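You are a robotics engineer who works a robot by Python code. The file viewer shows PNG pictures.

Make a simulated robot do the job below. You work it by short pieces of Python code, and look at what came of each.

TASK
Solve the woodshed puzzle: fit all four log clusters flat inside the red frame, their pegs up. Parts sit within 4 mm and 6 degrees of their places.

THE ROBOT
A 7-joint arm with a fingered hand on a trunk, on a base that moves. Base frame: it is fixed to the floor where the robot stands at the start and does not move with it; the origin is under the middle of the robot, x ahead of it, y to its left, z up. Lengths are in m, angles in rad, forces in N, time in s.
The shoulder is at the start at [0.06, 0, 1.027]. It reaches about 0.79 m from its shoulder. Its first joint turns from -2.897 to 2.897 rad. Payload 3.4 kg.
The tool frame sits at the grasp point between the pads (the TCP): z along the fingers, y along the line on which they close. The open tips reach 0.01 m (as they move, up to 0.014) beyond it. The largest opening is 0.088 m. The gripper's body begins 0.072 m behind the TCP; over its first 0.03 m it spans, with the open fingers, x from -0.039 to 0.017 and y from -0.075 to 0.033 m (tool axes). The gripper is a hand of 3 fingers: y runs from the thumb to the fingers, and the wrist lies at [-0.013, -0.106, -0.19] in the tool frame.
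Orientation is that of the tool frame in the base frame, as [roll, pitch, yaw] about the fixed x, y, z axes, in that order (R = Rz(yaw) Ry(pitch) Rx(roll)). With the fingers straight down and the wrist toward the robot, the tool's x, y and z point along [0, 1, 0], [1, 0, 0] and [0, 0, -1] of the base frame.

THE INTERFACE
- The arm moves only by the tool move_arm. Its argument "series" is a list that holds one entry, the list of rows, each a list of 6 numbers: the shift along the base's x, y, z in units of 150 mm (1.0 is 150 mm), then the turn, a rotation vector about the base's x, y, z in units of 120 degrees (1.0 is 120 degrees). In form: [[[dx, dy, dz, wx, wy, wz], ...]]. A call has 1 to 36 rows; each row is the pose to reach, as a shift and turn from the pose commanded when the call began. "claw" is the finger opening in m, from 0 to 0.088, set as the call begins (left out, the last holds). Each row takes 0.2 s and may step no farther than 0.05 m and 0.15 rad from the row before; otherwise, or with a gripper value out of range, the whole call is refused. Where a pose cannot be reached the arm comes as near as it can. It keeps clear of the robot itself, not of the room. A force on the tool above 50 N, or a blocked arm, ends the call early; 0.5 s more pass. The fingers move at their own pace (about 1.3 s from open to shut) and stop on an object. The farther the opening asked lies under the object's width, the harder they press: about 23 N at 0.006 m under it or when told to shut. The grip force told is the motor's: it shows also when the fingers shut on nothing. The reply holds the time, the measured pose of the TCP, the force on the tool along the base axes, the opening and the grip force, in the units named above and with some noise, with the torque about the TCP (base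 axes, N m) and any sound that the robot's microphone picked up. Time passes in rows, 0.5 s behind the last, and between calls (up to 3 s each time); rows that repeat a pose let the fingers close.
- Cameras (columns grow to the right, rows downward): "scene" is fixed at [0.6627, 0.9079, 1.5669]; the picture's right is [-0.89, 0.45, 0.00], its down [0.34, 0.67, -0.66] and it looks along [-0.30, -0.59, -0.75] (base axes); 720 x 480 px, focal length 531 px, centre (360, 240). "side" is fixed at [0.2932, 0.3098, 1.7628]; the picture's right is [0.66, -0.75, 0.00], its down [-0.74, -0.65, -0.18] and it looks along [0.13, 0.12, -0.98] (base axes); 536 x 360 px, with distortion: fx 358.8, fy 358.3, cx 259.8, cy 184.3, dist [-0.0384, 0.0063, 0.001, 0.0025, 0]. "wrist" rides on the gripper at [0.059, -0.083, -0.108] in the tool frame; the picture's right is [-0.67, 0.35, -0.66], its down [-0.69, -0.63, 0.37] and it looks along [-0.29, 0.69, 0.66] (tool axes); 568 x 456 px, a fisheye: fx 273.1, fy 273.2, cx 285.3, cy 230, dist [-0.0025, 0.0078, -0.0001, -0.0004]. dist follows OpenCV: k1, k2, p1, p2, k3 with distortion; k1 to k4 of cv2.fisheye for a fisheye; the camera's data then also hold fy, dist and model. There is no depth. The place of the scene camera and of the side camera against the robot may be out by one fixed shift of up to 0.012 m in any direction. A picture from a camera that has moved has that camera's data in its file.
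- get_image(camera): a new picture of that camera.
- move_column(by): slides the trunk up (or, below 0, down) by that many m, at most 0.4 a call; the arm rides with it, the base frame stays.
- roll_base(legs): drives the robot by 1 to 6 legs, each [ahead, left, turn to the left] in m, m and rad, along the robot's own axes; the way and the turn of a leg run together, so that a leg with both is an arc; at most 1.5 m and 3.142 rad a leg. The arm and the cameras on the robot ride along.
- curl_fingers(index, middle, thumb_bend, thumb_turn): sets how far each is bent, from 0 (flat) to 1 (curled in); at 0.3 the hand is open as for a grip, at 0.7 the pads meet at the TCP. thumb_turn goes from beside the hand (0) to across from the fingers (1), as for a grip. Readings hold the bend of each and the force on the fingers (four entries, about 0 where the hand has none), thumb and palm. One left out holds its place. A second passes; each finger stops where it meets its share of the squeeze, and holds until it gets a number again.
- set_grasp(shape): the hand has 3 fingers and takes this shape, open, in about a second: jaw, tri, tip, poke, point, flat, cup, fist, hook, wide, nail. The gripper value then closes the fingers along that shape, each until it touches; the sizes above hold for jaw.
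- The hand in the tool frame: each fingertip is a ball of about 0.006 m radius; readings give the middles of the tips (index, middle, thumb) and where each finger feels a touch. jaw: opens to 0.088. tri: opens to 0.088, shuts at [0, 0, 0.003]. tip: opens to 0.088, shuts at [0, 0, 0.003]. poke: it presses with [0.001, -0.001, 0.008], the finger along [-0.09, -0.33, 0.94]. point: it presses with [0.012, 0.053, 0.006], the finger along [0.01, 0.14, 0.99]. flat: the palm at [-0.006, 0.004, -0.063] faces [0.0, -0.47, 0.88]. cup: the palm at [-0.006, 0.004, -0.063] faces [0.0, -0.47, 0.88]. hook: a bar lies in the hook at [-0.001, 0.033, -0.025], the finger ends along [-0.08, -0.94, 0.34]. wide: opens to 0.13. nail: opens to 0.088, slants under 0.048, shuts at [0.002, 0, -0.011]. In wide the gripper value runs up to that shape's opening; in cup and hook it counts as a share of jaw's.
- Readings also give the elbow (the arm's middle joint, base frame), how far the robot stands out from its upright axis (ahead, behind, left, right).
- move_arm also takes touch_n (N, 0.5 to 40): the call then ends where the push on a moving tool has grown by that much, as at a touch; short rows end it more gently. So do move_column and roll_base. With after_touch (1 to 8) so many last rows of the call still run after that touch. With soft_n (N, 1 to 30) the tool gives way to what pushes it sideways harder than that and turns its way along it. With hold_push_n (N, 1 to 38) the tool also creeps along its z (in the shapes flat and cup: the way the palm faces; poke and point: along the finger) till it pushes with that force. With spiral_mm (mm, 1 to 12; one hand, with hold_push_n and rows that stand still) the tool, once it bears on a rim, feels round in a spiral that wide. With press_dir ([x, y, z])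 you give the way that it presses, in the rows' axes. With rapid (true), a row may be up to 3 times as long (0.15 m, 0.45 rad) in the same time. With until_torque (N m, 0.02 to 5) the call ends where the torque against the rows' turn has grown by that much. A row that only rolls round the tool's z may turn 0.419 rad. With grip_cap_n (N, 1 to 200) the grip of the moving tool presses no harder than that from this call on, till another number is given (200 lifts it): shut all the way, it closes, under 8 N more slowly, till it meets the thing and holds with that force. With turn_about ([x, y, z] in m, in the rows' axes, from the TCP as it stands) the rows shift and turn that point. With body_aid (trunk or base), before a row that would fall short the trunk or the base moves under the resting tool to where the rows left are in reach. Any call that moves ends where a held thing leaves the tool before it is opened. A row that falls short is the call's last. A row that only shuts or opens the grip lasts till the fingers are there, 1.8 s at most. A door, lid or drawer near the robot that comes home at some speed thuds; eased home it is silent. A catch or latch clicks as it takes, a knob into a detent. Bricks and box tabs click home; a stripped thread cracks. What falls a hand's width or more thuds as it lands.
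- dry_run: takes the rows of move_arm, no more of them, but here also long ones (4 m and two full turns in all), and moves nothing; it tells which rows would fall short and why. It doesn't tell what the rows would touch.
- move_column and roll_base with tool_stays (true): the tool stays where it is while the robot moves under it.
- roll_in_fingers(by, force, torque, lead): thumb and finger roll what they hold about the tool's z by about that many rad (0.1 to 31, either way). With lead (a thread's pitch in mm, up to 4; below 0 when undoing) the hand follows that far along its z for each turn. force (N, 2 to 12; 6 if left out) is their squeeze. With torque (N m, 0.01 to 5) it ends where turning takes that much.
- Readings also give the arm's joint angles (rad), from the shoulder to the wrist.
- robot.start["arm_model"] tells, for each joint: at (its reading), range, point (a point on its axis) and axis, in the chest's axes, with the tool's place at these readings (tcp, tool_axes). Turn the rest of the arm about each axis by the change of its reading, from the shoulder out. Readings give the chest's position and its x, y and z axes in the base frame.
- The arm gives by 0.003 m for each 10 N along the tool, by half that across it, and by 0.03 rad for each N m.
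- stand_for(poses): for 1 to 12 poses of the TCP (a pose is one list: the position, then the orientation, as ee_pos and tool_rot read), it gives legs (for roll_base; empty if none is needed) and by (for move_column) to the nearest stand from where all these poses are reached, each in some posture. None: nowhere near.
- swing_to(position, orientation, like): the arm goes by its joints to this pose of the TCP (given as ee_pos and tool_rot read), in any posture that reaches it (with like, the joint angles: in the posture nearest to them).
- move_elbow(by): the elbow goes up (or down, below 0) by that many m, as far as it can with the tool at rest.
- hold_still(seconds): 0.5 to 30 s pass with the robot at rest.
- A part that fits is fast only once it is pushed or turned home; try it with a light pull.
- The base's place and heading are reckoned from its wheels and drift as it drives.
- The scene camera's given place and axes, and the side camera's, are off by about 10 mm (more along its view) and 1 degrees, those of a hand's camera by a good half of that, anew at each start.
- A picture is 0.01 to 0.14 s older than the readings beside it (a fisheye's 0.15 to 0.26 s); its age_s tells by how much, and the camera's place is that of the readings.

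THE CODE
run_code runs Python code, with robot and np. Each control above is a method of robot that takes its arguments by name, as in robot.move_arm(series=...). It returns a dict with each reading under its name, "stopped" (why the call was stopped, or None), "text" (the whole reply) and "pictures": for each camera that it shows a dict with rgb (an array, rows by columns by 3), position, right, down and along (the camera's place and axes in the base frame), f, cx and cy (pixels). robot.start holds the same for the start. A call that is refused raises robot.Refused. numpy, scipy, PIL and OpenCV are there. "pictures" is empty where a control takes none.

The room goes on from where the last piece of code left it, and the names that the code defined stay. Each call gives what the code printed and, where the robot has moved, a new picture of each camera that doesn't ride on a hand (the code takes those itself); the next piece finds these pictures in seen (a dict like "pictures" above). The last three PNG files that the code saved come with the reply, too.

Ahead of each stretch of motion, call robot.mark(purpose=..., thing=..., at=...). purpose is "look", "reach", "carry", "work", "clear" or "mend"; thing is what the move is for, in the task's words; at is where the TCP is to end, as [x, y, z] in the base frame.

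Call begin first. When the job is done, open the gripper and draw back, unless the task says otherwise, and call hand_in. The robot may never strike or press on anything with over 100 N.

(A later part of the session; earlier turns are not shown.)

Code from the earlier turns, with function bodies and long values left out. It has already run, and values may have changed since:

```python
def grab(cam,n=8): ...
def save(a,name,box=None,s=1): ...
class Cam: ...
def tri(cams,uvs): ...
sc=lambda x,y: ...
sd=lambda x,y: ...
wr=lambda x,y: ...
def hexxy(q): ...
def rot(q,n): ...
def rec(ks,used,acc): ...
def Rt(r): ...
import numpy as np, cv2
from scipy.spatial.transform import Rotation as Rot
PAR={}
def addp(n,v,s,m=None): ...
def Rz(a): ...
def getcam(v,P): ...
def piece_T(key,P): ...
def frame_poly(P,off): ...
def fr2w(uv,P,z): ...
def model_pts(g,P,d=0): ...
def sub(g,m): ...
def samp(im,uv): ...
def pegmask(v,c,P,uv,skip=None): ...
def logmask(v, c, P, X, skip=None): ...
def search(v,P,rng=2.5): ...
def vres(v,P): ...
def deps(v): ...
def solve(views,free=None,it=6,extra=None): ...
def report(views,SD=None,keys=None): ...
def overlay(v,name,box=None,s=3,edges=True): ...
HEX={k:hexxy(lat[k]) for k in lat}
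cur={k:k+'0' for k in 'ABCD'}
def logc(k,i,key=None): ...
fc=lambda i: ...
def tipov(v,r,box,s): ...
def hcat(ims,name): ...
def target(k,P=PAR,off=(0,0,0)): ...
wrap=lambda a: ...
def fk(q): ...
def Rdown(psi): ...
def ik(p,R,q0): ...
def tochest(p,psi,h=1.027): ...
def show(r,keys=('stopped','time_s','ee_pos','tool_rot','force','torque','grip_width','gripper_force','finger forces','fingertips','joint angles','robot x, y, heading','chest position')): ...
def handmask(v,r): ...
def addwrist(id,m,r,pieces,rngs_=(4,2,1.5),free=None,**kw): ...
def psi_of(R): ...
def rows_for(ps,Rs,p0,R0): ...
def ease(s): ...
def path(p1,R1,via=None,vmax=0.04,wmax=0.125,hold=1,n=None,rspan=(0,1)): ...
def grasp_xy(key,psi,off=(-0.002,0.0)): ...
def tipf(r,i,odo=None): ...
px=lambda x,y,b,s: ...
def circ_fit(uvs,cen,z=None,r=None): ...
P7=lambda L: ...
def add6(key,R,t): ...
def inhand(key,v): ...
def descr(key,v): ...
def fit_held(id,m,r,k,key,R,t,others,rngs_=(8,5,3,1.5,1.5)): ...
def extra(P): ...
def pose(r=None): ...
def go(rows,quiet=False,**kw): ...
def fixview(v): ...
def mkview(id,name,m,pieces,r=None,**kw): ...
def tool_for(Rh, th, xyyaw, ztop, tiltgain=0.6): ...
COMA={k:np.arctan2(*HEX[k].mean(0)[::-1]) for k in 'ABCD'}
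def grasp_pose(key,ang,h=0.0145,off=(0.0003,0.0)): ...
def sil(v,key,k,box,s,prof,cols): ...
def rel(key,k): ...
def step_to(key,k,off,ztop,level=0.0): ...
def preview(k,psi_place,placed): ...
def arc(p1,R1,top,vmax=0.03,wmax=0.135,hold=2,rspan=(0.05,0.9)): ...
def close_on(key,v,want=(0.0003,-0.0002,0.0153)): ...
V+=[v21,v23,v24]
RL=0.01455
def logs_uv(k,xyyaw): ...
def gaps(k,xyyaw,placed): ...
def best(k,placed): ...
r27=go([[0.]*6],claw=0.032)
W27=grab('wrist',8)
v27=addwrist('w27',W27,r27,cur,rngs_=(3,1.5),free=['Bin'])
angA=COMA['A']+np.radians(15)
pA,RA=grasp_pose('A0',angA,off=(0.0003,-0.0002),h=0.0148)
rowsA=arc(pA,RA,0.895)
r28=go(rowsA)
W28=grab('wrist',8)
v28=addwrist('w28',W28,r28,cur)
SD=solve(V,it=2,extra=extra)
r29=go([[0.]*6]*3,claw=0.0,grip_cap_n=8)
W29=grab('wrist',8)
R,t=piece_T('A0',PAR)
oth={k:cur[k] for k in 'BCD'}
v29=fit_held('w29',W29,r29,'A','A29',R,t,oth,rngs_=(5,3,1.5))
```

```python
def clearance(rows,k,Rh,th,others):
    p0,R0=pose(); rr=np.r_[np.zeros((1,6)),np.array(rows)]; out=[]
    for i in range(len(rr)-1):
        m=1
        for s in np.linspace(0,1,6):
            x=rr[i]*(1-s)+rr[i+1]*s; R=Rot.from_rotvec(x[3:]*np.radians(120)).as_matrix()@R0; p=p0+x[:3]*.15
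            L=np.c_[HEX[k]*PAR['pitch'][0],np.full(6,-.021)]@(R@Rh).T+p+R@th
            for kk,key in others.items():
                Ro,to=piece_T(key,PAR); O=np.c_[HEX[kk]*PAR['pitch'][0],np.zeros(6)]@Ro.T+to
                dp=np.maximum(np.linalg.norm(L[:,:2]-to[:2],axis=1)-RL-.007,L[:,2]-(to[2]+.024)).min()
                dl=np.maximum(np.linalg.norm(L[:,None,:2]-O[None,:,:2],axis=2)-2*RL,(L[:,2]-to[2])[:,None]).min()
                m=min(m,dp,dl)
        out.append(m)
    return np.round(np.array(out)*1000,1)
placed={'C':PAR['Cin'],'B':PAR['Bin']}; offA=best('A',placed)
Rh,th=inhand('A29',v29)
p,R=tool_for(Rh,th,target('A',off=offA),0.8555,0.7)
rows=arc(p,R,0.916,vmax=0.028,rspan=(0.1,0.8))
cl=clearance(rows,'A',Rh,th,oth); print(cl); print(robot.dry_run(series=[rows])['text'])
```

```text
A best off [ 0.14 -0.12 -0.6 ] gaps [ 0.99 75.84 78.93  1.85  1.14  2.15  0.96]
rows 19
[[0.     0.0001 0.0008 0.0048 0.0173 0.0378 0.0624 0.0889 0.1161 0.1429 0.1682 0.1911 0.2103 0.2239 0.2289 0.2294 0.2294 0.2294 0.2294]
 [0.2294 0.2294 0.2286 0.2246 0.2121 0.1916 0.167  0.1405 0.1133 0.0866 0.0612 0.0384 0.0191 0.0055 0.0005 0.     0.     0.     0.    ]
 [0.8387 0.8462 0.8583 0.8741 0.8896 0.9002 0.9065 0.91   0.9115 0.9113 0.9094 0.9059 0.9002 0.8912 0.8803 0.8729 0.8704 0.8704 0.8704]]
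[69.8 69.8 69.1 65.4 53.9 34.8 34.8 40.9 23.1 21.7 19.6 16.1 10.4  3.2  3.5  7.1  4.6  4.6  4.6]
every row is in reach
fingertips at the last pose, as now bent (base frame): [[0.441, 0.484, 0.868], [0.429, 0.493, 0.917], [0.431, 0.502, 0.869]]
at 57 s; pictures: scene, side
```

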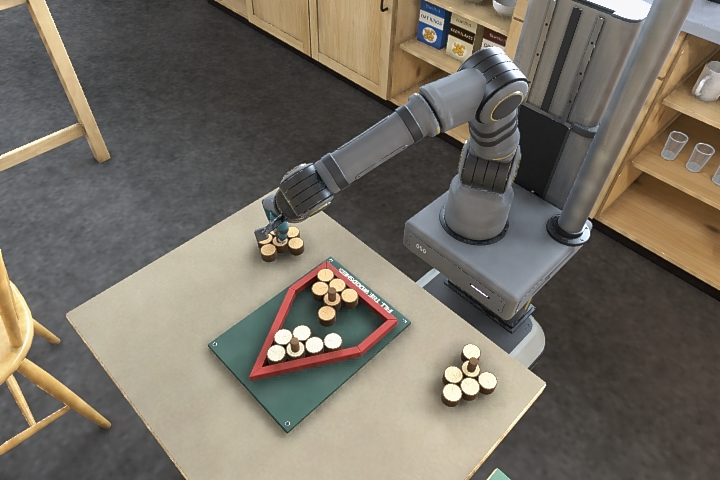

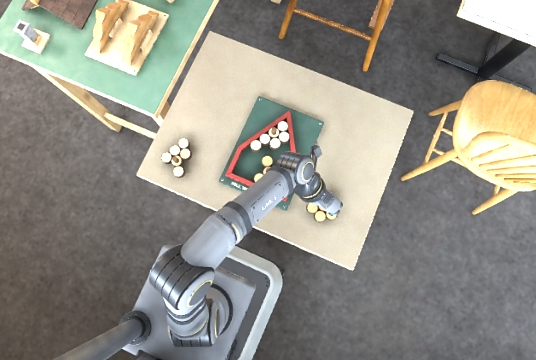

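```python
p,R=tool_for(Rh,th,target('A',off=offA),0.8565,0.7)
p0,_=pose(); dirn=(p-p0)[:2]/np.linalg.norm((p-p0)[:2])
via=[np.r_[p0[:2],0.89],np.r_[p0[:2]+dirn*.03,0.912],np.r_[p[:2]+dirn*.005,0.918],np.r_[p[:2]+dirn*.005,0.922],np.r_[p[:2],0.908]]
rows=path(p,R,via=via,vmax=0.028,wmax=0.12,hold=2,rspan=(0.1,0.8))
cl=clearance(rows,'A',Rh,th,oth); print(cl,(p0[2]+np.array(rows)[:,2]*.15).round(3))
assert cl.min()>5
robot.mark(purpose='carry',thing='horseshoe log cluster',at=[float(x) for x in p])
r30=go(rows)
W30=grab('wrist',8); p_,R_=pose()
v30=fit_held('w30',W30,r30,'A','A30',R_@Rh,p_+R_@th,oth); rel('A30','A')
print(gaps('A',PAR['A30'][:3],placed).round(2))
overlay(v30,'a.png',(60,30,400,440),3)
```

```text
[69.8 69.3 66.3 57.6 42.3 26.3 27.  33.5 18.5 19.3 21.8 22.8 18.   7.9  9.2  8.1  5.6  5.6  5.6] [0.839 0.846 0.858 0.872 0.883 0.892 0.899 0.905 0.909 0.912 0.913 0.913 0.908 0.894 0.881 0.874 0.871 0.871 0.871]
time_s: 60.5
ee_pos: [0.437, 0.4932, 0.8716]
tool_rot: [3.124, -0.002, 0.495]
force: [-0.5, 0.7, -1.2]
mean force: [-0.21, -0.46, -0.53]
torque: [0.02, 0.01, 0.05]
grip_width: 0.0083
gripper_force: 7.9
bend: [0.65, 1.0, 0.66, 1.0]
finger forces: [7.8, 0.0, 0.0, 0.1, 7.7, 0.0]
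fingertips: [[-0.0001, 0.0099, 0.0026], [-0.0069, -0.0023, -0.0487], [-0.0003, -0.0112, 0.0025]]
touch: [[0.0009, 0.0066, 0.0025], -, [-0.0003, -0.0073, 0.0027]]
joint angles: [-0.805, 0.298, -0.482, 1.667, -0.532, 1.347, 1.873]
meas-cmd mm [0.61 1.39 0.2 ] deg [-0.05 -0.31 -0.12]
w30 375 med|r| px 0.147 p90 0.4
A30 [ 0.4364  0.4939  0.8019  0.8574  0.0108 -0.003 ] +- [0.0001 0.0002 0.0031 0.0003 0.0061 0.005 ]
w30 [-0.0003  0.0002  0.0012  0.002   0.0003 -0.0006] +- [0.0001 0.0001 0.0002 0.0013 0.0011 0.0009]
A30 world [0.4364 0.4939 0.8574] yaw 45.95 tilt [ 0.62 -0.17] | in tool [ 0.29 -0.77 15.18] up [-0.32  1.36] yaw 107.66
A30 off target (u,v) mm [-1.51  0.67] yaw deg -1.62
[ 1.53 77.5  79.7   0.3  -0.96  1.65  1.62]
at 61 s; pictures: scene, side, a.png
```

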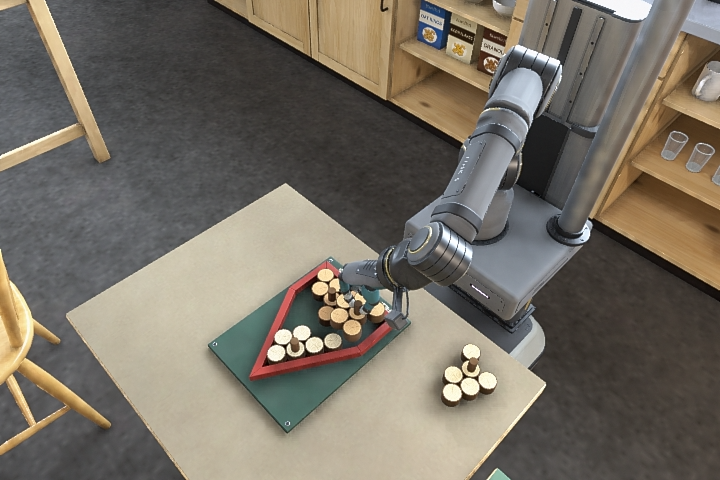

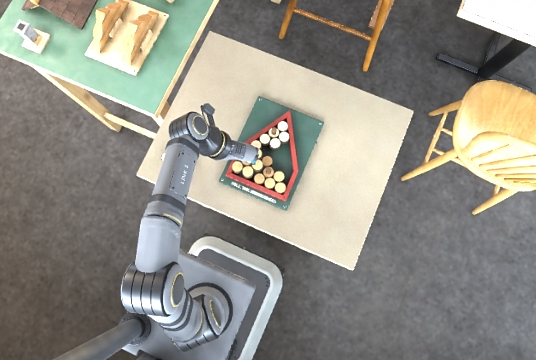

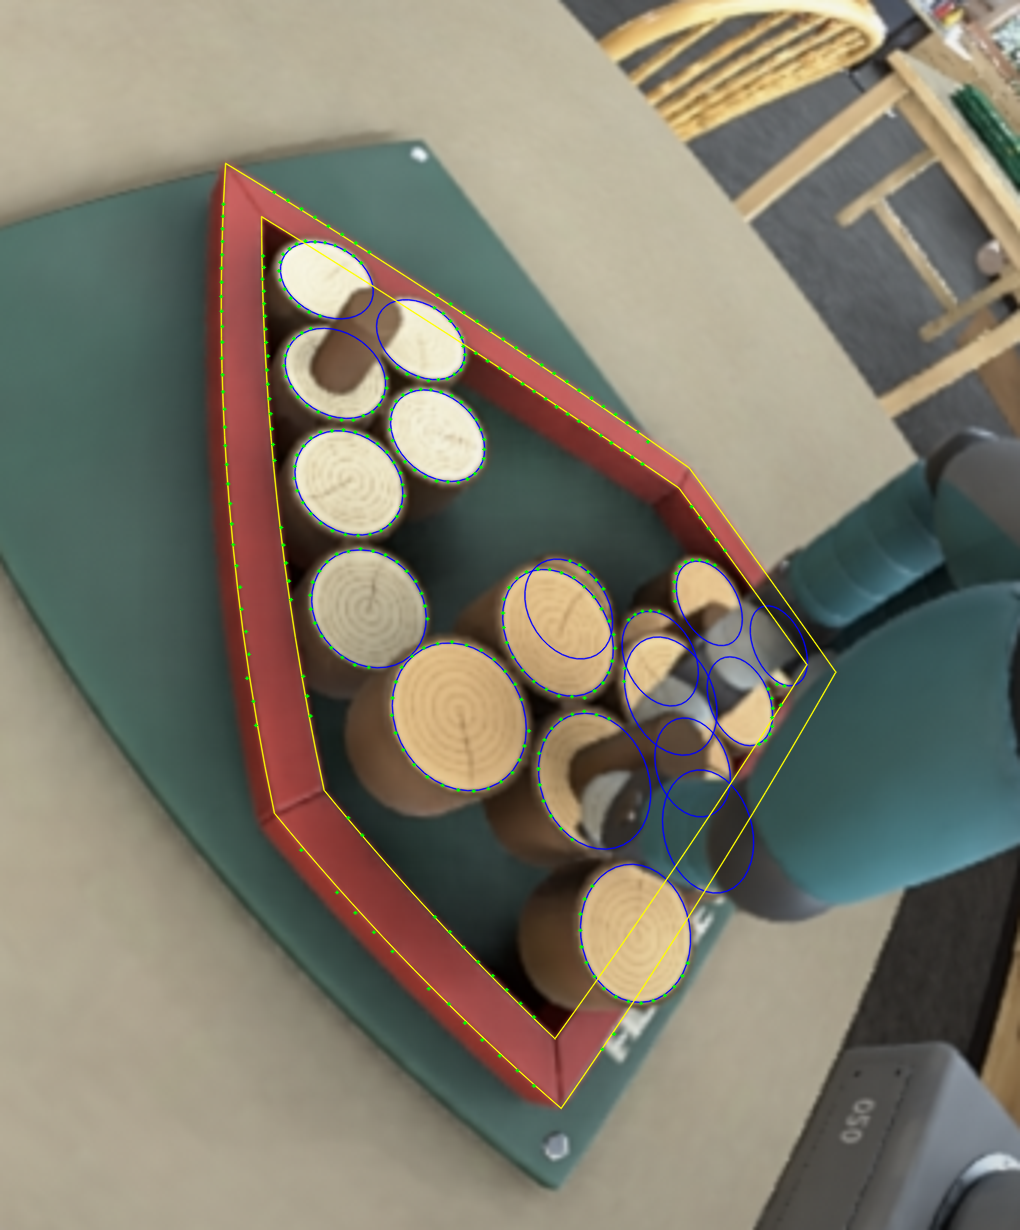

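```python
V+=[v29,v30]
SD=solve(V,it=2,extra=extra); descr('A30',v30); rel('A30','A'); rel('Bin','B'); rel('Cin','C'); ZIN=PAR['zt'][0]+PAR['bh'][0]; print(ZIN,PAR['zf'],PAR['fdim'],PAR['pitch'])
placed={'C':PAR['Cin'],'B':PAR['Bin']}; offA=best('A',placed)
p,R=step_to('A30','A',(offA[0]-0.0002,offA[1],offA[2]*0.6),0.8465,level=0.7)
p0,_=pose()
rows=path(p,R,via=[np.r_[p[:2],p0[2]-0.001],np.r_[p[:2],p0[2]-0.004]],n=5,hold=2,rspan=(0,0.4))
robot.mark(purpose='carry',thing='horseshoe log cluster',at=[float(x) for x in p])
r31=go(rows,touch_n=3)
W31=grab('wrist',8); p_,R_=pose(); Rh,th=inhand('A30',v30)
v31=fit_held('w31',W31,r31,'A','A31',R_@Rh,p_+R_@th,oth); rel('A31','A')
print(gaps('A',PAR['A31'][:3],placed).round(2))
overlay(v31,'a.png',(60,30,400,440),3)
```

```text
A30 world [0.4364 0.4938 0.8572] yaw 45.96 tilt [ 0.6  -0.19] | in tool [ 0.26 -0.79 15.17] up [-0.32  1.36] yaw 107.65
A30 off target (u,v) mm [-1.42  0.66] yaw deg -1.59
Bin off target (u,v) mm [ 0.72 -0.49] yaw deg 0.14
Cin off target (u,v) mm [0.32 1.66] yaw deg -0.18
0.829521307662639 [0.82283376] [0.07555528 0.01579379 0.0160027  0.01126037] [0.0298859]
A best off [ 0.18 -0.1  -0.64] gaps [ 0.98 75.77 78.83  1.82  1.12  2.11  0.95]
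time_s: 62.3
ee_pos: [0.4366, 0.4916, 0.8625]
tool_rot: [3.118, 0.006, 0.513]
force: [-0.7, -0.1, -0.5]
mean force: [-0.15, 0.16, -0.48]
torque: [-0.03, 0.04, -0.04]
grip_width: 0.0083
gripper_force: 8.1
bend: [0.65, 1.0, 0.66, 1.0]
finger forces: [7.7, 0.1, 0.0, 0.0, 7.7, 0.0]
fingertips: [[-0.0001, 0.0099, 0.0026], [-0.0069, -0.0023, -0.0487], [-0.0003, -0.0112, 0.0025]]
touch: [[0.0011, 0.0066, 0.0031], -, [0.001, -0.0072, 0.003]]
joint angles: [-0.805, 0.304, -0.48, 1.696, -0.543, 1.314, 1.874]
meas-cmd mm [0.47 1.25 1.81] deg [-0.15 -0.21 -0.3 ]
w31 381 med|r| px 0.142 p90 0.39
A31 [ 0.4358  0.492   0.8214  0.8471  0.0053 -0.0001] +- [0.0001 0.0002 0.0029 0.0003 0.0058 0.0047]
w31 [ 0.     -0.0002  0.0003  0.0019  0.0011 -0.0006] +- [0.0001 0.0001 0.0002 0.0013 0.0011 0.0009]
A31 world [0.4358 0.492  0.8471] yaw 47.06 tilt [ 0.3 -0. ] | in tool [ 0.28 -0.83 15.17] up [-0.5   1.51] yaw 107.69
A31 off target (u,v) mm [ 0.11 -0.41] yaw deg -0.49
[ 0.7  75.84 79.09  1.88  1.12  2.49  1.01]
at 62 s; pictures: scene, side, a.png
```

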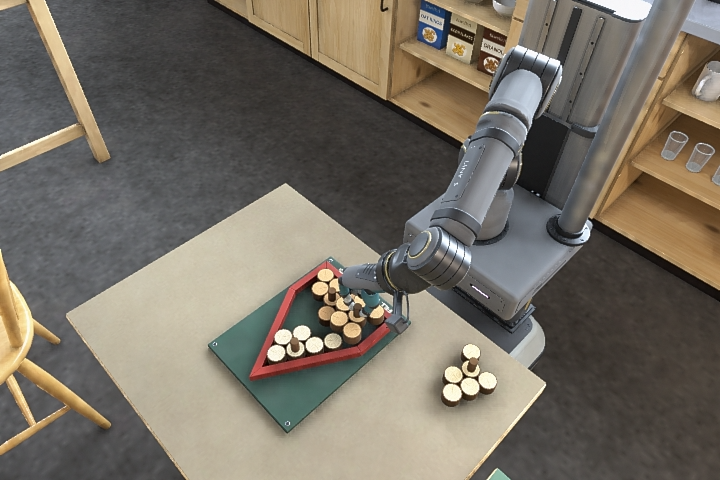

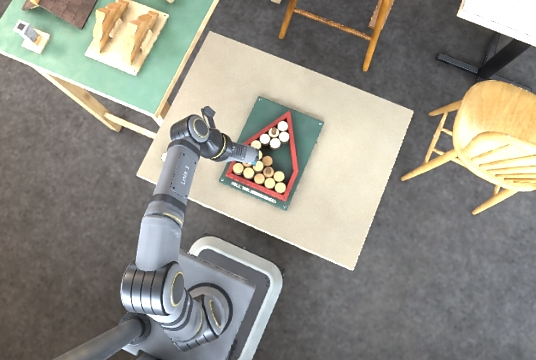

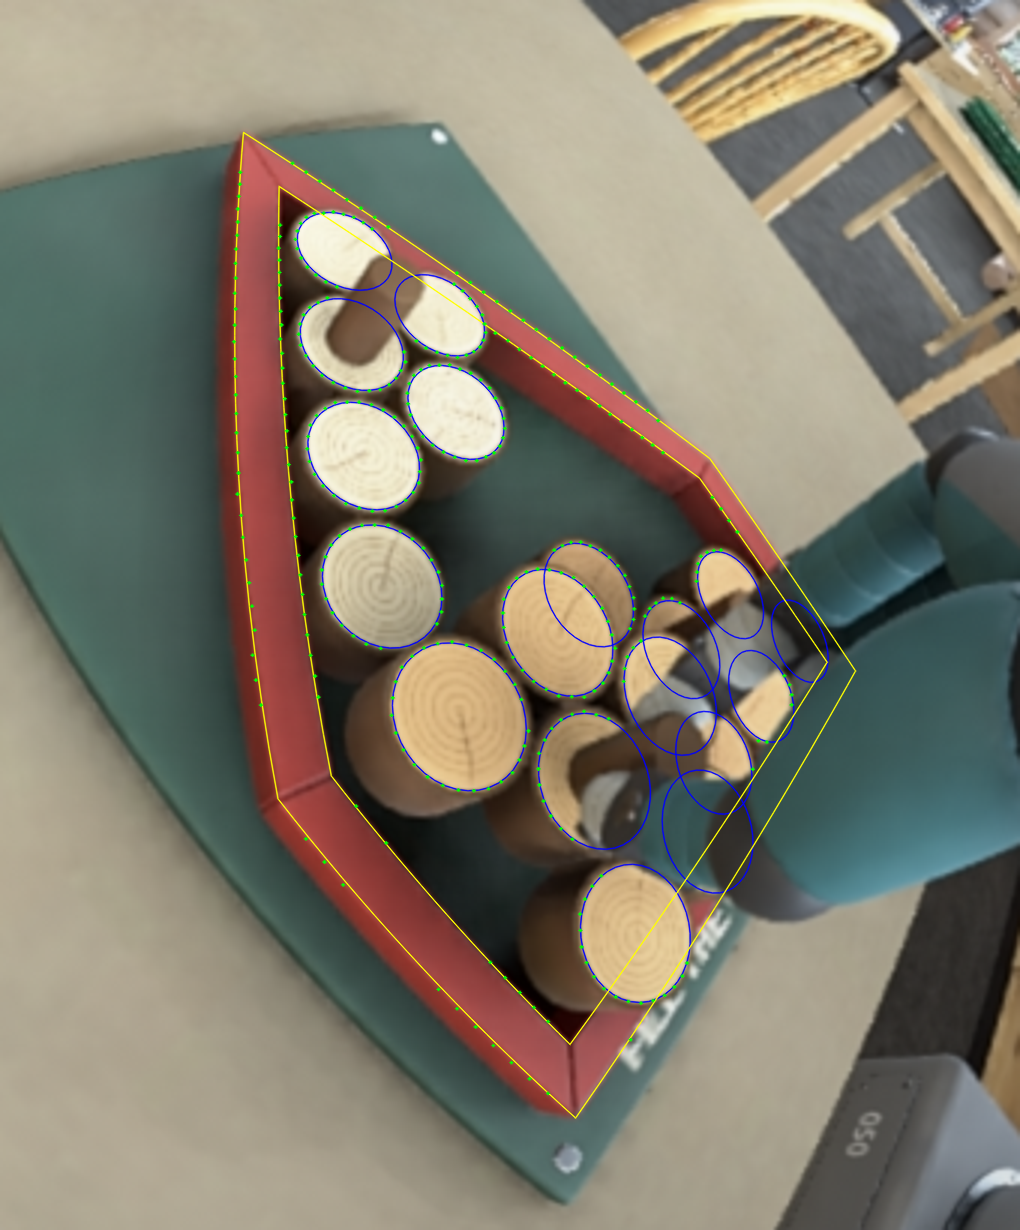

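```python
p,R=step_to('A31','A',(-0.0006,-0.0006,np.radians(-0.2)),ZIN-0.0002,level=0.5)
p0,_=pose()
rows=path(p,R,via=[np.r_[p0[:2],p0[2]-0.012],np.r_[p0[:2],p[2]+0.001]],n=5,hold=1,rspan=(0.5,1))
robot.mark(purpose='carry',thing='horseshoe log cluster',at=[float(x) for x in p])
r32=go(rows,touch_n=3)
W32=grab('wrist',8); p_,R_=pose(); Rh,th=inhand('A31',v31)
v32=fit_held('w32',W32,r32,'A','A32',R_@Rh,p_+R_@th,oth); rel('A32','A')
print(gaps('A',PAR['A32'][:3],placed).round(2))
overlay(v32,'a.png',(60,10,400,440),3)
```

```text
time_s: 63.7
ee_pos: [0.435, 0.4913, 0.8442]
tool_rot: [3.116, 0.004, 0.521]
force: [-0.6, 0.2, 1.3]
torque: [0.0, -0.02, 0.02]
grip_width: 0.0083
gripper_force: 8.2
bend: [0.65, 1.0, 0.66, 1.0]
finger forces: [7.8, 0.0, 0.1, 0.1, 7.9, 0.0]
fingertips: [[-0.0001, 0.0099, 0.0026], [-0.0069, -0.0023, -0.0487], [-0.0003, -0.0112, 0.0025]]
touch: [[0.0012, 0.0068, 0.0033], -, [-0.0005, -0.0074, 0.0028]]
joint angles: [-0.803, 0.323, -0.475, 1.731, -0.545, 1.269, 1.899]
meas-cmd mm [-0.74  0.3   1.3 ] deg [-0.03 -0.37 -0.13]
w32 390 med|r| px 0.142 p90 0.4
A32 [ 0.4357  0.4924  0.8316  0.8302 -0.0025 -0.0044] +- [0.0001 0.0002 0.0029 0.0002 0.006  0.0048]
w32 [ 0.0001  0.0003  0.0013  0.0015  0.0011 -0.0002] +- [0.0001 0.0001 0.0001 0.0013 0.001  0.0008]
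A32 world [0.4357 0.4924 0.8302] yaw 47.65 tilt [-0.14 -0.25] | in tool [ 0.31 -0.81 15.06] up [-0.51  1.11] yaw 107.79
A32 off target (u,v) mm [-0.32 -0.39] yaw deg 0.09
[ 0.83 76.27 79.55  1.34  0.87  2.39  1.13]
at 64 s; pictures: scene, side, a.png
```

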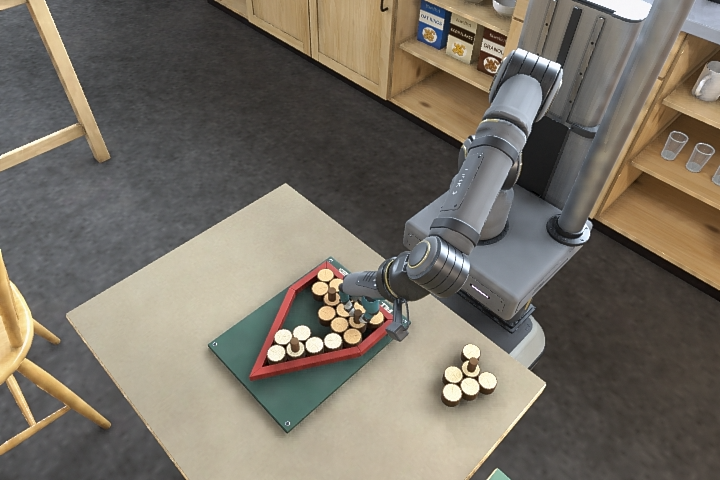

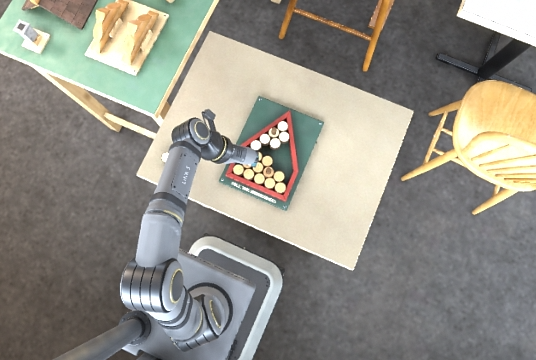

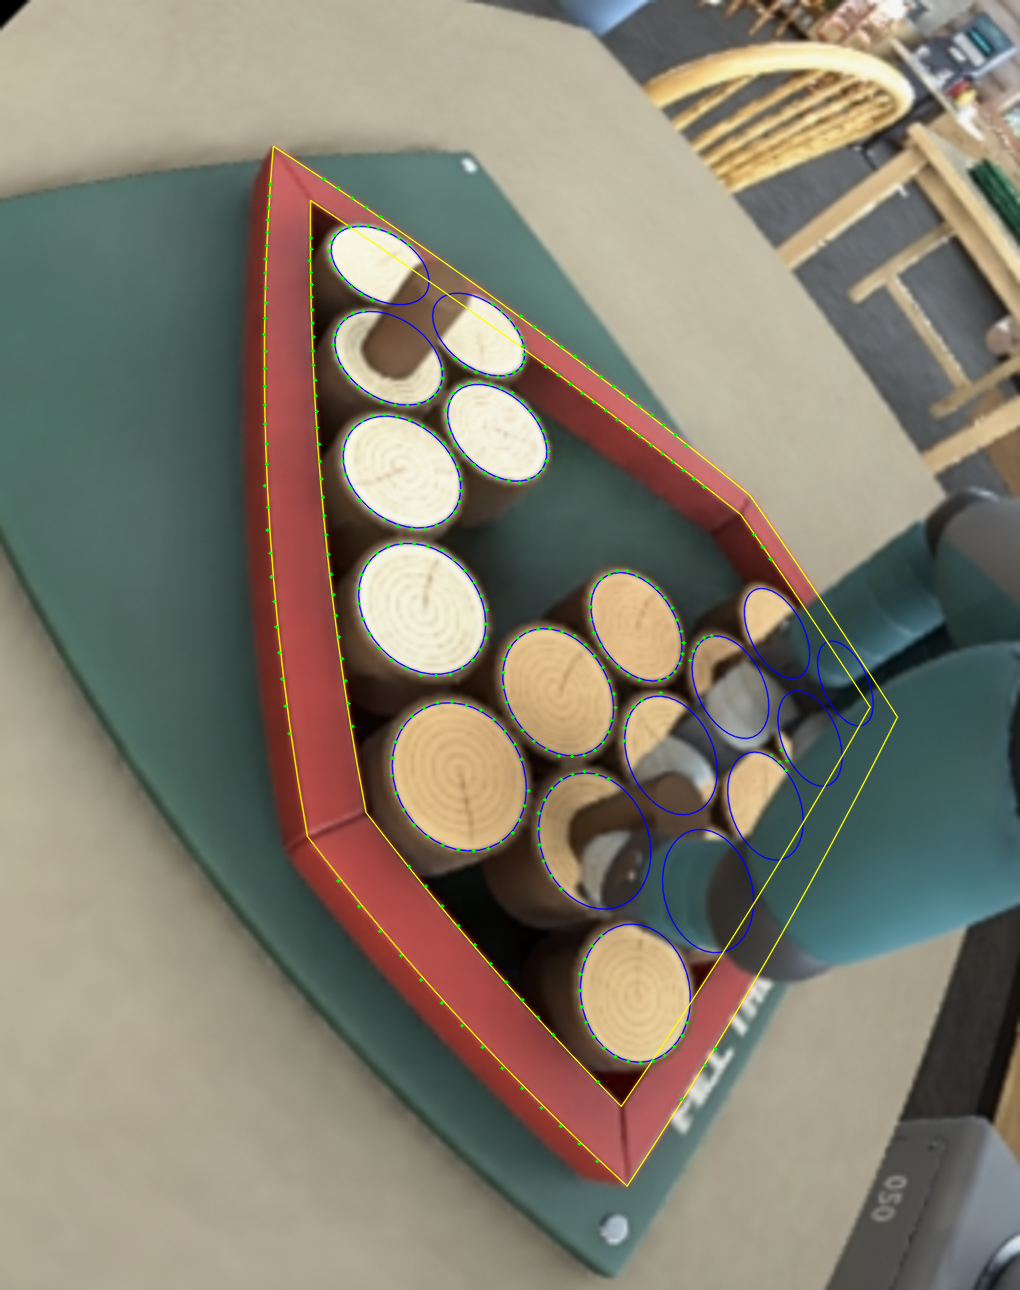

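```python
robot.mark(purpose='clear',thing='horseshoe log cluster',at=[float(x) for x in pose()[0]])
r33=go([[0.]*6],claw=0.032)
W33=grab('wrist',8)
addp('Ain',PAR['A32'][:3],[.02,.02,.2]); cur['A']='Ain'
v33=addwrist('w33',W33,r33,cur,rngs_=(3,1.5),free=['Ain']); V.append(v33); report([v33]); rel('Ain','A')
angD=COMA['D']+np.radians(10)
pD,RD=grasp_pose('D0',angD,off=(0.0002,-0.0003),h=0.0146)
rowsD=arc(pD,RD,0.897,wmax=0.145,rspan=(0.0,0.97)); print(np.degrees(psi_of(RD)),robot.dry_run(series=[rowsD])['text'])
```

```text
time_s: 65.2
ee_pos: [0.4352, 0.4928, 0.8451]
tool_rot: [3.115, 0.005, 0.518]
force: [0.5, 0.5, 0.1]
mean force: [0.09, 0.14, 0.44]
torque: [0.02, 0.0, 0.0]
grip_width: 0.029
gripper_force: 0.0
bend: [0.55, 0.94, 0.56, 1.0]
finger forces: [0.0, 0.0, 0.0, 0.1, 0.0, 0.0]
fingertips: [[0.0001, 0.0219, 0.0039], [-0.0075, -0.0043, -0.0404], [0.0, -0.0231, 0.0036]]
joint angles: [-0.803, 0.325, -0.475, 1.731, -0.545, 1.267, 1.899]
meas-cmd mm [-0.54  1.8   2.2 ] deg [-0.11 -0.35 -0.3 ]
w33 383 med|r| px 0.137 p90 0.4
Ain off target (u,v) mm [-0.32 -0.34] yaw deg 0.1
rows 23
[[0.     0.     0.0005 0.0027 0.0096 0.0213 0.0361 0.0528 0.0708 0.0895 0.1085 0.1272 0.1451 0.1616 0.1758 0.1861 0.1911 0.1926 0.1929 0.1929 0.1929 0.1929
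  0.1929]
 [0.1929 0.1929 0.1924 0.1902 0.1834 0.1716 0.1568 0.1401 0.1221 0.1034 0.0844 0.0657 0.0478 0.0313 0.0171 0.0068 0.0018 0.0003 0.     0.     0.     0.
  0.    ]
 [0.8443 0.8485 0.8554 0.8646 0.8742 0.8815 0.8866 0.8899 0.8919 0.8927 0.8925 0.8911 0.8884 0.8841 0.8776 0.8684 0.8578 0.8484 0.8415 0.8373 0.8359 0.8359
  0.8359]]
43.54247375522346 every row is in reach
fingertips at the last pose, as now bent (base frame): [[0.333, 0.659, 0.832], [0.319, 0.636, 0.877], [0.3, 0.628, 0.833]]
at 65 s; pictures: scene, side
```

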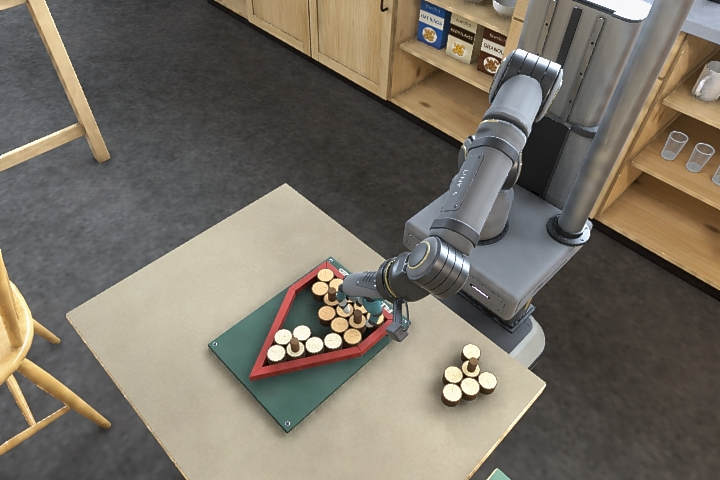

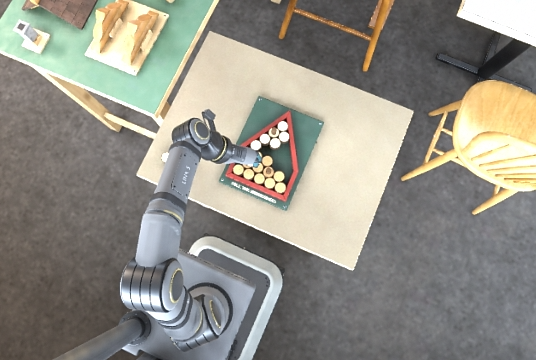

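```python
robot.mark(purpose='reach',thing='peg of the last log cluster',at=[float(x) for x in pD])
r34=go(rowsD)
W34=grab('wrist',8); S34={c:grab(c,6) for c in ['scene','side']}
v34=addwrist('w34',W34,r34,cur); V.append(v34)
vs34=mkview('s34','scene',S34['scene'],{k:cur[k] for k in 'ABC'},odo='odo'); vd34=mkview('d34','side',S34['side'],{k:cur[k] for k in 'ABC'},odo='odo')
for v in (vs34,vd34): search(v,PAR,1.5); V.append(v)
SD=solve(V,it=2,extra=extra); report([v34,vs34,vd34],SD,['wrist','w34','zt','bh','pitch','frame','D0'])
print('peg in tool',inhand('D0',v34)[1]*1000); rel('Cin','C'); rel('Bin','B'); rel('Ain','A')
placed={k:PAR[k+'in'] for k in 'ABC'}; offD=best('D',placed)
overlay(v34,'a.png',(0,150,420,456),3); overlay(vs34,'b.png',(230,245,410,400),6)
```

```text
time_s: 69.9
ee_pos: [0.3166, 0.644, 0.8368]
tool_rot: [3.14, 0.002, 2.324]
force: [0.7, 0.7, -0.5]
mean force: [-0.04, 0.21, -0.24]
torque: [0.0, -0.02, 0.05]
grip_width: 0.0289
gripper_force: 0.1
bend: [0.55, 0.93, 0.56, 1.0]
finger forces: [0.0, 0.1, 0.1, 0.1, 0.1, 0.0]
fingertips: [[0.0001, 0.0219, 0.0039], [-0.0059, -0.0029, -0.0399], [0.0, -0.0231, 0.0036]]
joint angles: [-1.018, -0.061, -0.396, 2.175, -0.314, 0.4, 0.414]
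meas-cmd mm [-0.15  1.16  0.91] deg [-0.02 -0.15 -0.39]
w34 433 med|r| px 0.121 p90 0.34
s34 626 med|r| px 0.117 p90 0.28
d34 663 med|r| px 0.127 p90 0.28
wrist [-0.0021  0.0043  0.0023  0.0035 -0.0014  0.0072] +- [0.0002 0.0002 0.0008 0.001  0.0008 0.0009]
zt [0.8212] +- [0.0008]
pitch [0.0299] +- [0.]
bh [0.0082] +- [0.0001]
frame [ 0.4249  0.4417 -1.2649] +- [0.0034 0.0011 0.0013]
D0 [ 0.3163  0.6429 -2.2226] +- [0.0003 0.0003 0.0015]
w34 [ 0.0007 -0.0004  0.0002  0.001   0.0016  0.0001] +- [0.0003 0.0003 0.0002 0.0011 0.001  0.0007]
peg in tool [-0.06654939 -1.15716095 15.59064469]
Cin off target (u,v) mm [0.32 1.72] yaw deg -0.15
Bin off target (u,v) mm [ 0.73 -0.4 ] yaw deg 0.11
Ain off target (u,v) mm [-0.27 -0.27] yaw deg 0.12
D best off [ 0.58 -0.32 -0.09] gaps [52.66  0.68  1.07 27.98 46.67  1.25  0.67  1.25]
at 70 s; pictures: scene, side, a.png, b.png
```

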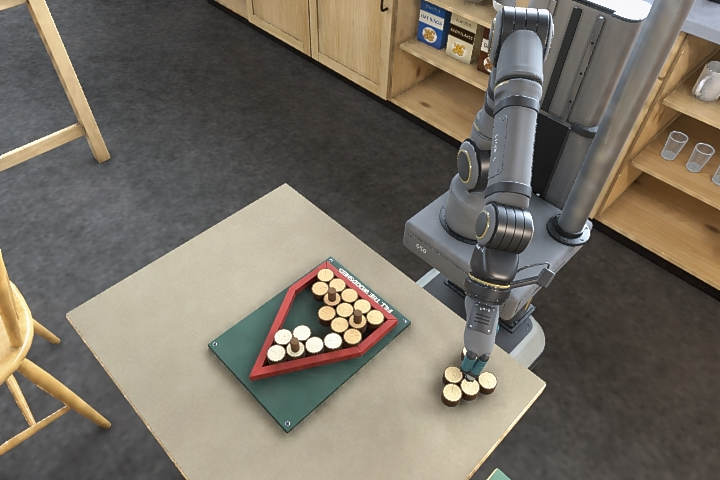

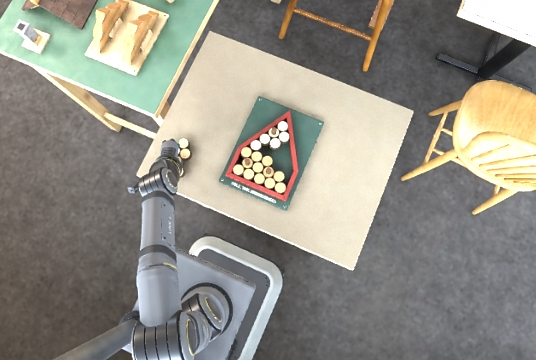

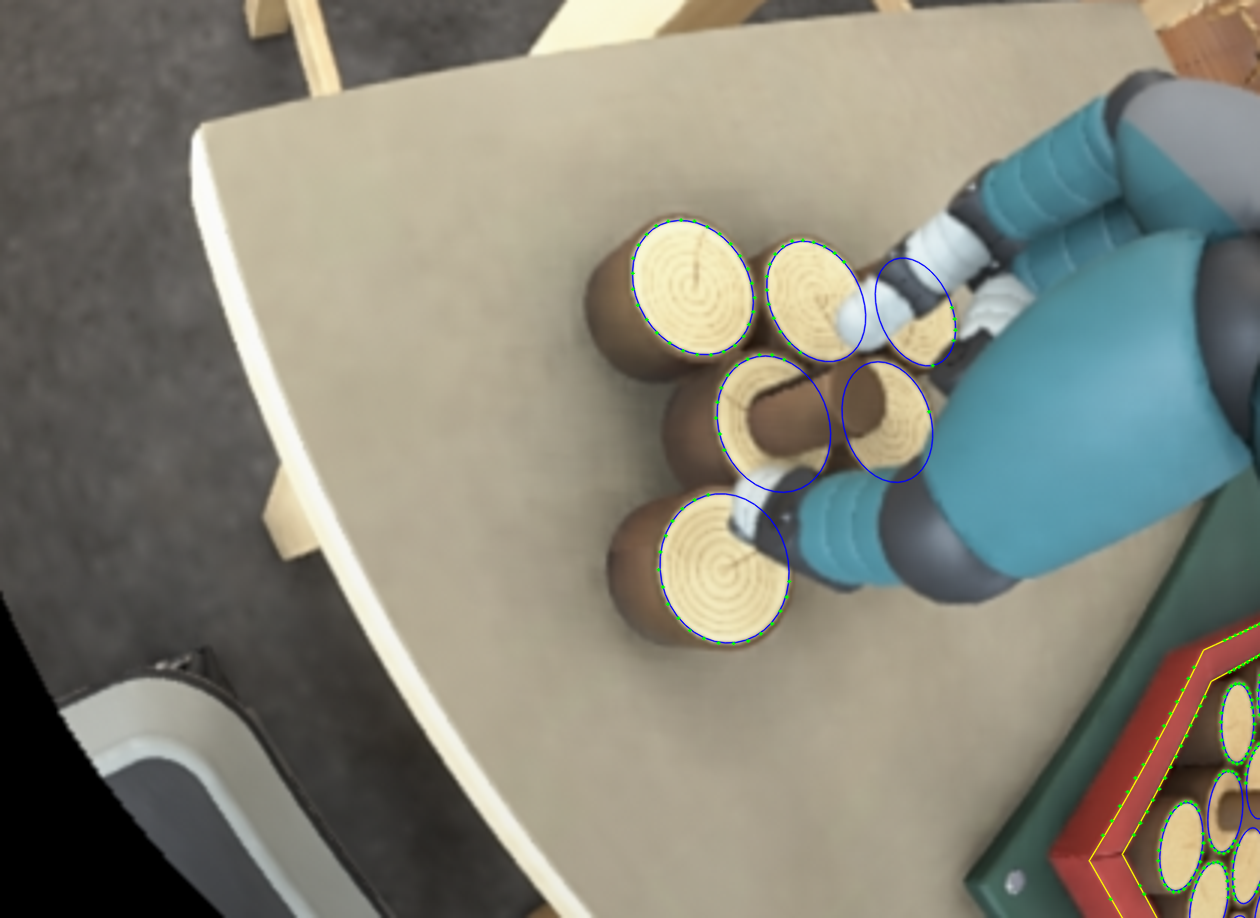

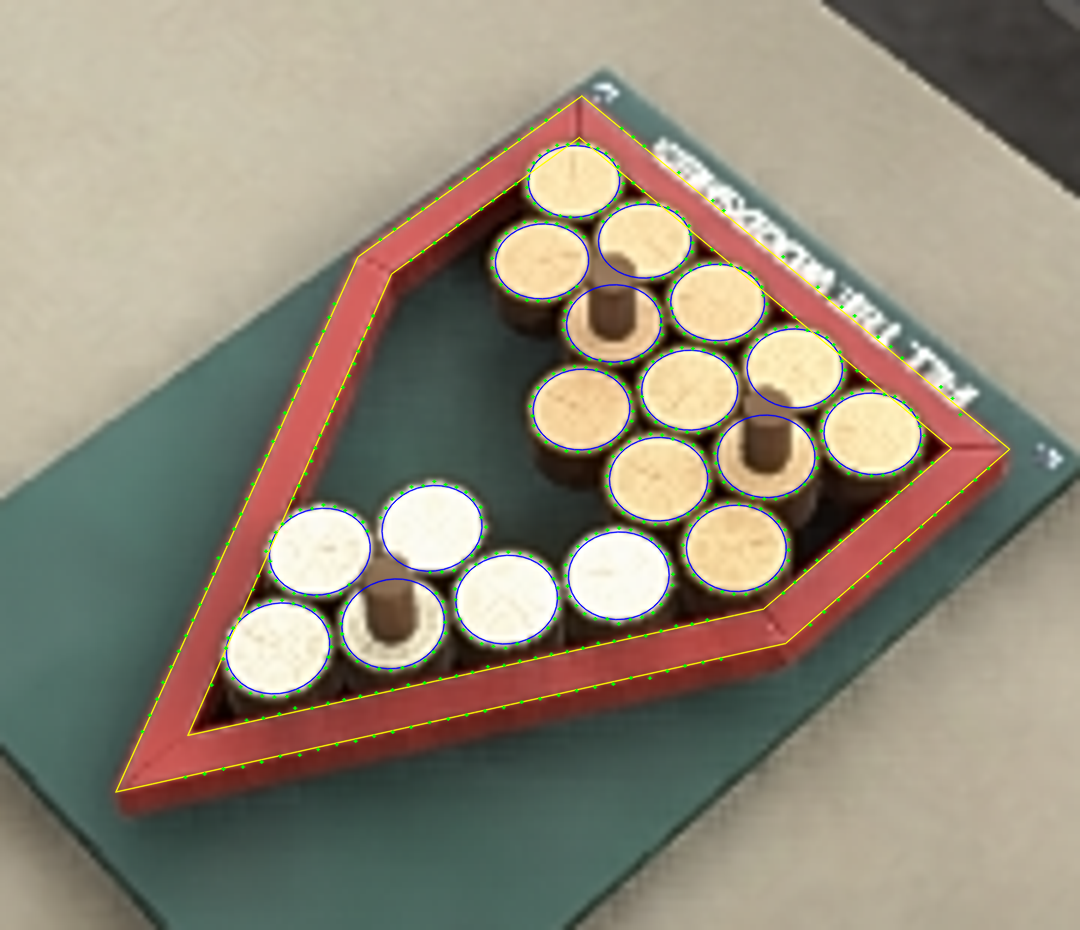

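```python
robot.mark(purpose='reach',thing='peg of the last log cluster',at=[float(x) for x in pose()[0]])
r35=go([[0.]*6]*3,claw=0.0,grip_cap_n=8)
W35=grab('wrist',8); R,t=piece_T('D0',PAR); oth={k:cur[k] for k in 'ABC'}
v35=fit_held('w35',W35,r35,'D','D35',R,t,oth,rngs_=(5,3,1.5))
Rh,th=inhand('D35',v35)
p,R=tool_for(Rh,th,target('D',off=offD),0.8575,0.7)
p0,_=pose(); dirn=(p-p0)[:2]/np.linalg.norm((p-p0)[:2])
via=[np.r_[p0[:2],0.89],np.r_[p0[:2]+dirn*.03,0.912],np.r_[p[:2]+dirn*.003,0.92],np.r_[p[:2]+dirn*.003,0.924],np.r_[p[:2],0.91]]
rows=path(p,R,via=via,vmax=0.028,wmax=0.146,hold=2,rspan=(0.0,0.88))
cl=clearance(rows,'D',Rh,th,oth); print(len(rows),cl,(p0[2]+np.array(rows)[:,2]*.15).round(3)); print(robot.dry_run(series=[rows])['text'])
```

```text
time_s: 71.7
ee_pos: [0.3166, 0.6439, 0.8367]
tool_rot: [3.14, 0.002, 2.324]
force: [0.2, 0.1, 0.4]
mean force: [0.12, 0.19, 0.25]
torque: [-0.02, 0.01, -0.01]
grip_width: 0.0066
gripper_force: 7.6
bend: [0.66, 0.97, 0.64, 1.0]
finger forces: [7.4, 0.1, 0.0, 0.0, 7.5, 0.0]
fingertips: [[0.0012, 0.0084, 0.0046], [-0.0066, -0.0032, -0.045], [-0.0003, -0.0126, 0.0022]]
touch: [[0.0014, 0.005, 0.0037], -, [0.0011, -0.0089, 0.0023]]
joint angles: [-1.018, -0.061, -0.396, 2.175, -0.314, 0.4, 0.415]
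meas-cmd mm [-0.15  1.06  0.81] deg [-0.02 -0.15 -0.39]
w35 441 med|r| px 0.119 p90 0.27
D35 [ 0.3152  0.6419 -2.1922  0.8218  0.0014  0.0106] +- [0.0004 0.0003 0.0028 0.0004 0.0047 0.0044]
w35 [ 0.0007 -0.0005  0.0002  0.0013  0.002  -0.    ] +- [0.0003 0.0003 0.0003 0.0013 0.0009 0.0011]
D35 world [0.3152 0.6419 0.8218] yaw -125.61 tilt [0.08 0.61] | in tool [ 0.02 -2.54 14.91] up [-0.47  0.47] yaw -168.75
30 [123.4 122.8 121.5 119.  114.4 106.6  95.8  82.7  67.9  52.1  33.8  32.4  15.8  15.8  18.5  20.7  22.6  23.9  24.8  24.6  22.7  17.9   8.6   7.9   8.4   8.4
   8.    7.    7.    7. ] [0.837 0.84  0.845 0.852 0.861 0.869 0.877 0.884 0.89  0.895 0.899 0.902 0.905 0.908 0.91  0.912 0.914 0.914 0.915 0.914 0.912 0.907 0.898 0.889 0.882 0.877
 0.873 0.872 0.872 0.872]
every row is in reach
fingertips at the last pose, as now bent (base frame): [[0.506, 0.441, 0.869], [0.497, 0.451, 0.918], [0.502, 0.462, 0.871]]
at 72 s; pictures: scene, side
```

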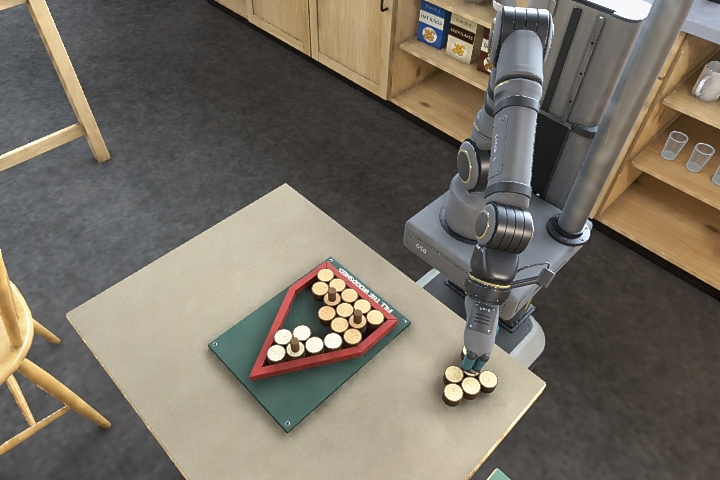

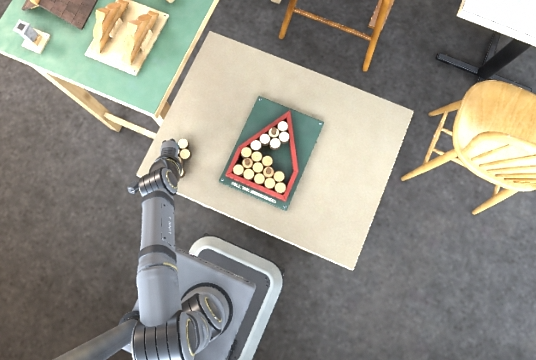

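```python
rows=path(p,R,via=via,vmax=0.028,wmax=0.146,hold=2,rspan=(0.02,0.89))
print(len(rows),clearance(rows,'D',Rh,th,oth).min())
robot.mark(purpose='carry',thing='last log cluster',at=[float(x) for x in p])
r36=go(rows)
W36=grab('wrist',8); p_,R_=pose()
v36=fit_held('w36',W36,r36,'D','D36',R_@Rh,p_+R_@th,oth); rel('D36','D')
print(gaps('D',PAR['D36'][:3],placed).round(2))
overlay(v36,'a.png',(0,170,420,456),4)
```

```text
30 7.0
time_s: 78.0
ee_pos: [0.5032, 0.4484, 0.8748]
tool_rot: [3.135, 0.003, 0.108]
force: [0.0, 0.7, -0.3]
mean force: [-0.1, 0.13, -0.62]
torque: [0.02, -0.03, -0.01]
grip_width: 0.0062
gripper_force: 8.1
bend: [0.66, 1.0, 0.64, 1.0]
finger forces: [7.8, 0.0, 0.1, 0.0, 7.7, 0.0]
fingertips: [[0.0012, 0.0084, 0.0046], [-0.0068, -0.0038, -0.0484], [0.0014, -0.014, 0.0029]]
touch: [[0.002, 0.0037, 0.003], -, [0.0006, -0.0085, 0.0026]]
joint angles: [-0.581, 0.62, -0.585, 1.246, -0.302, 1.541, 1.859]
meas-cmd mm [-0.46  0.64  2.37] deg [-0.03 -0.16  0.01]
w36 467 med|r| px 0.115 p90 0.37
D36 [ 0.5036  0.4518  1.8392  0.8579  0.034  -0.029 ] +- [0.0001 0.0002 0.0027 0.0002 0.0046 0.0043]
w36 [-0.0003 -0.     -0.0013 -0.0008  0.0001  0.0002] +- [0.0001 0.0001 0.0001 0.0014 0.0009 0.0005]
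D36 world [0.5036 0.4518 0.8579] yaw 105.38 tilt [ 1.95 -1.66] | in tool [ 0.69 -3.17 15.18] up [-2.09  2.17] yaw -170.77
D36 off target (u,v) mm [-0.86  0.44] yaw deg -2.15
[51.83  3.08  1.42 25.83 45.25  2.15 -1.7  -0.21]
at 78 s; pictures: scene, side, a.png
```

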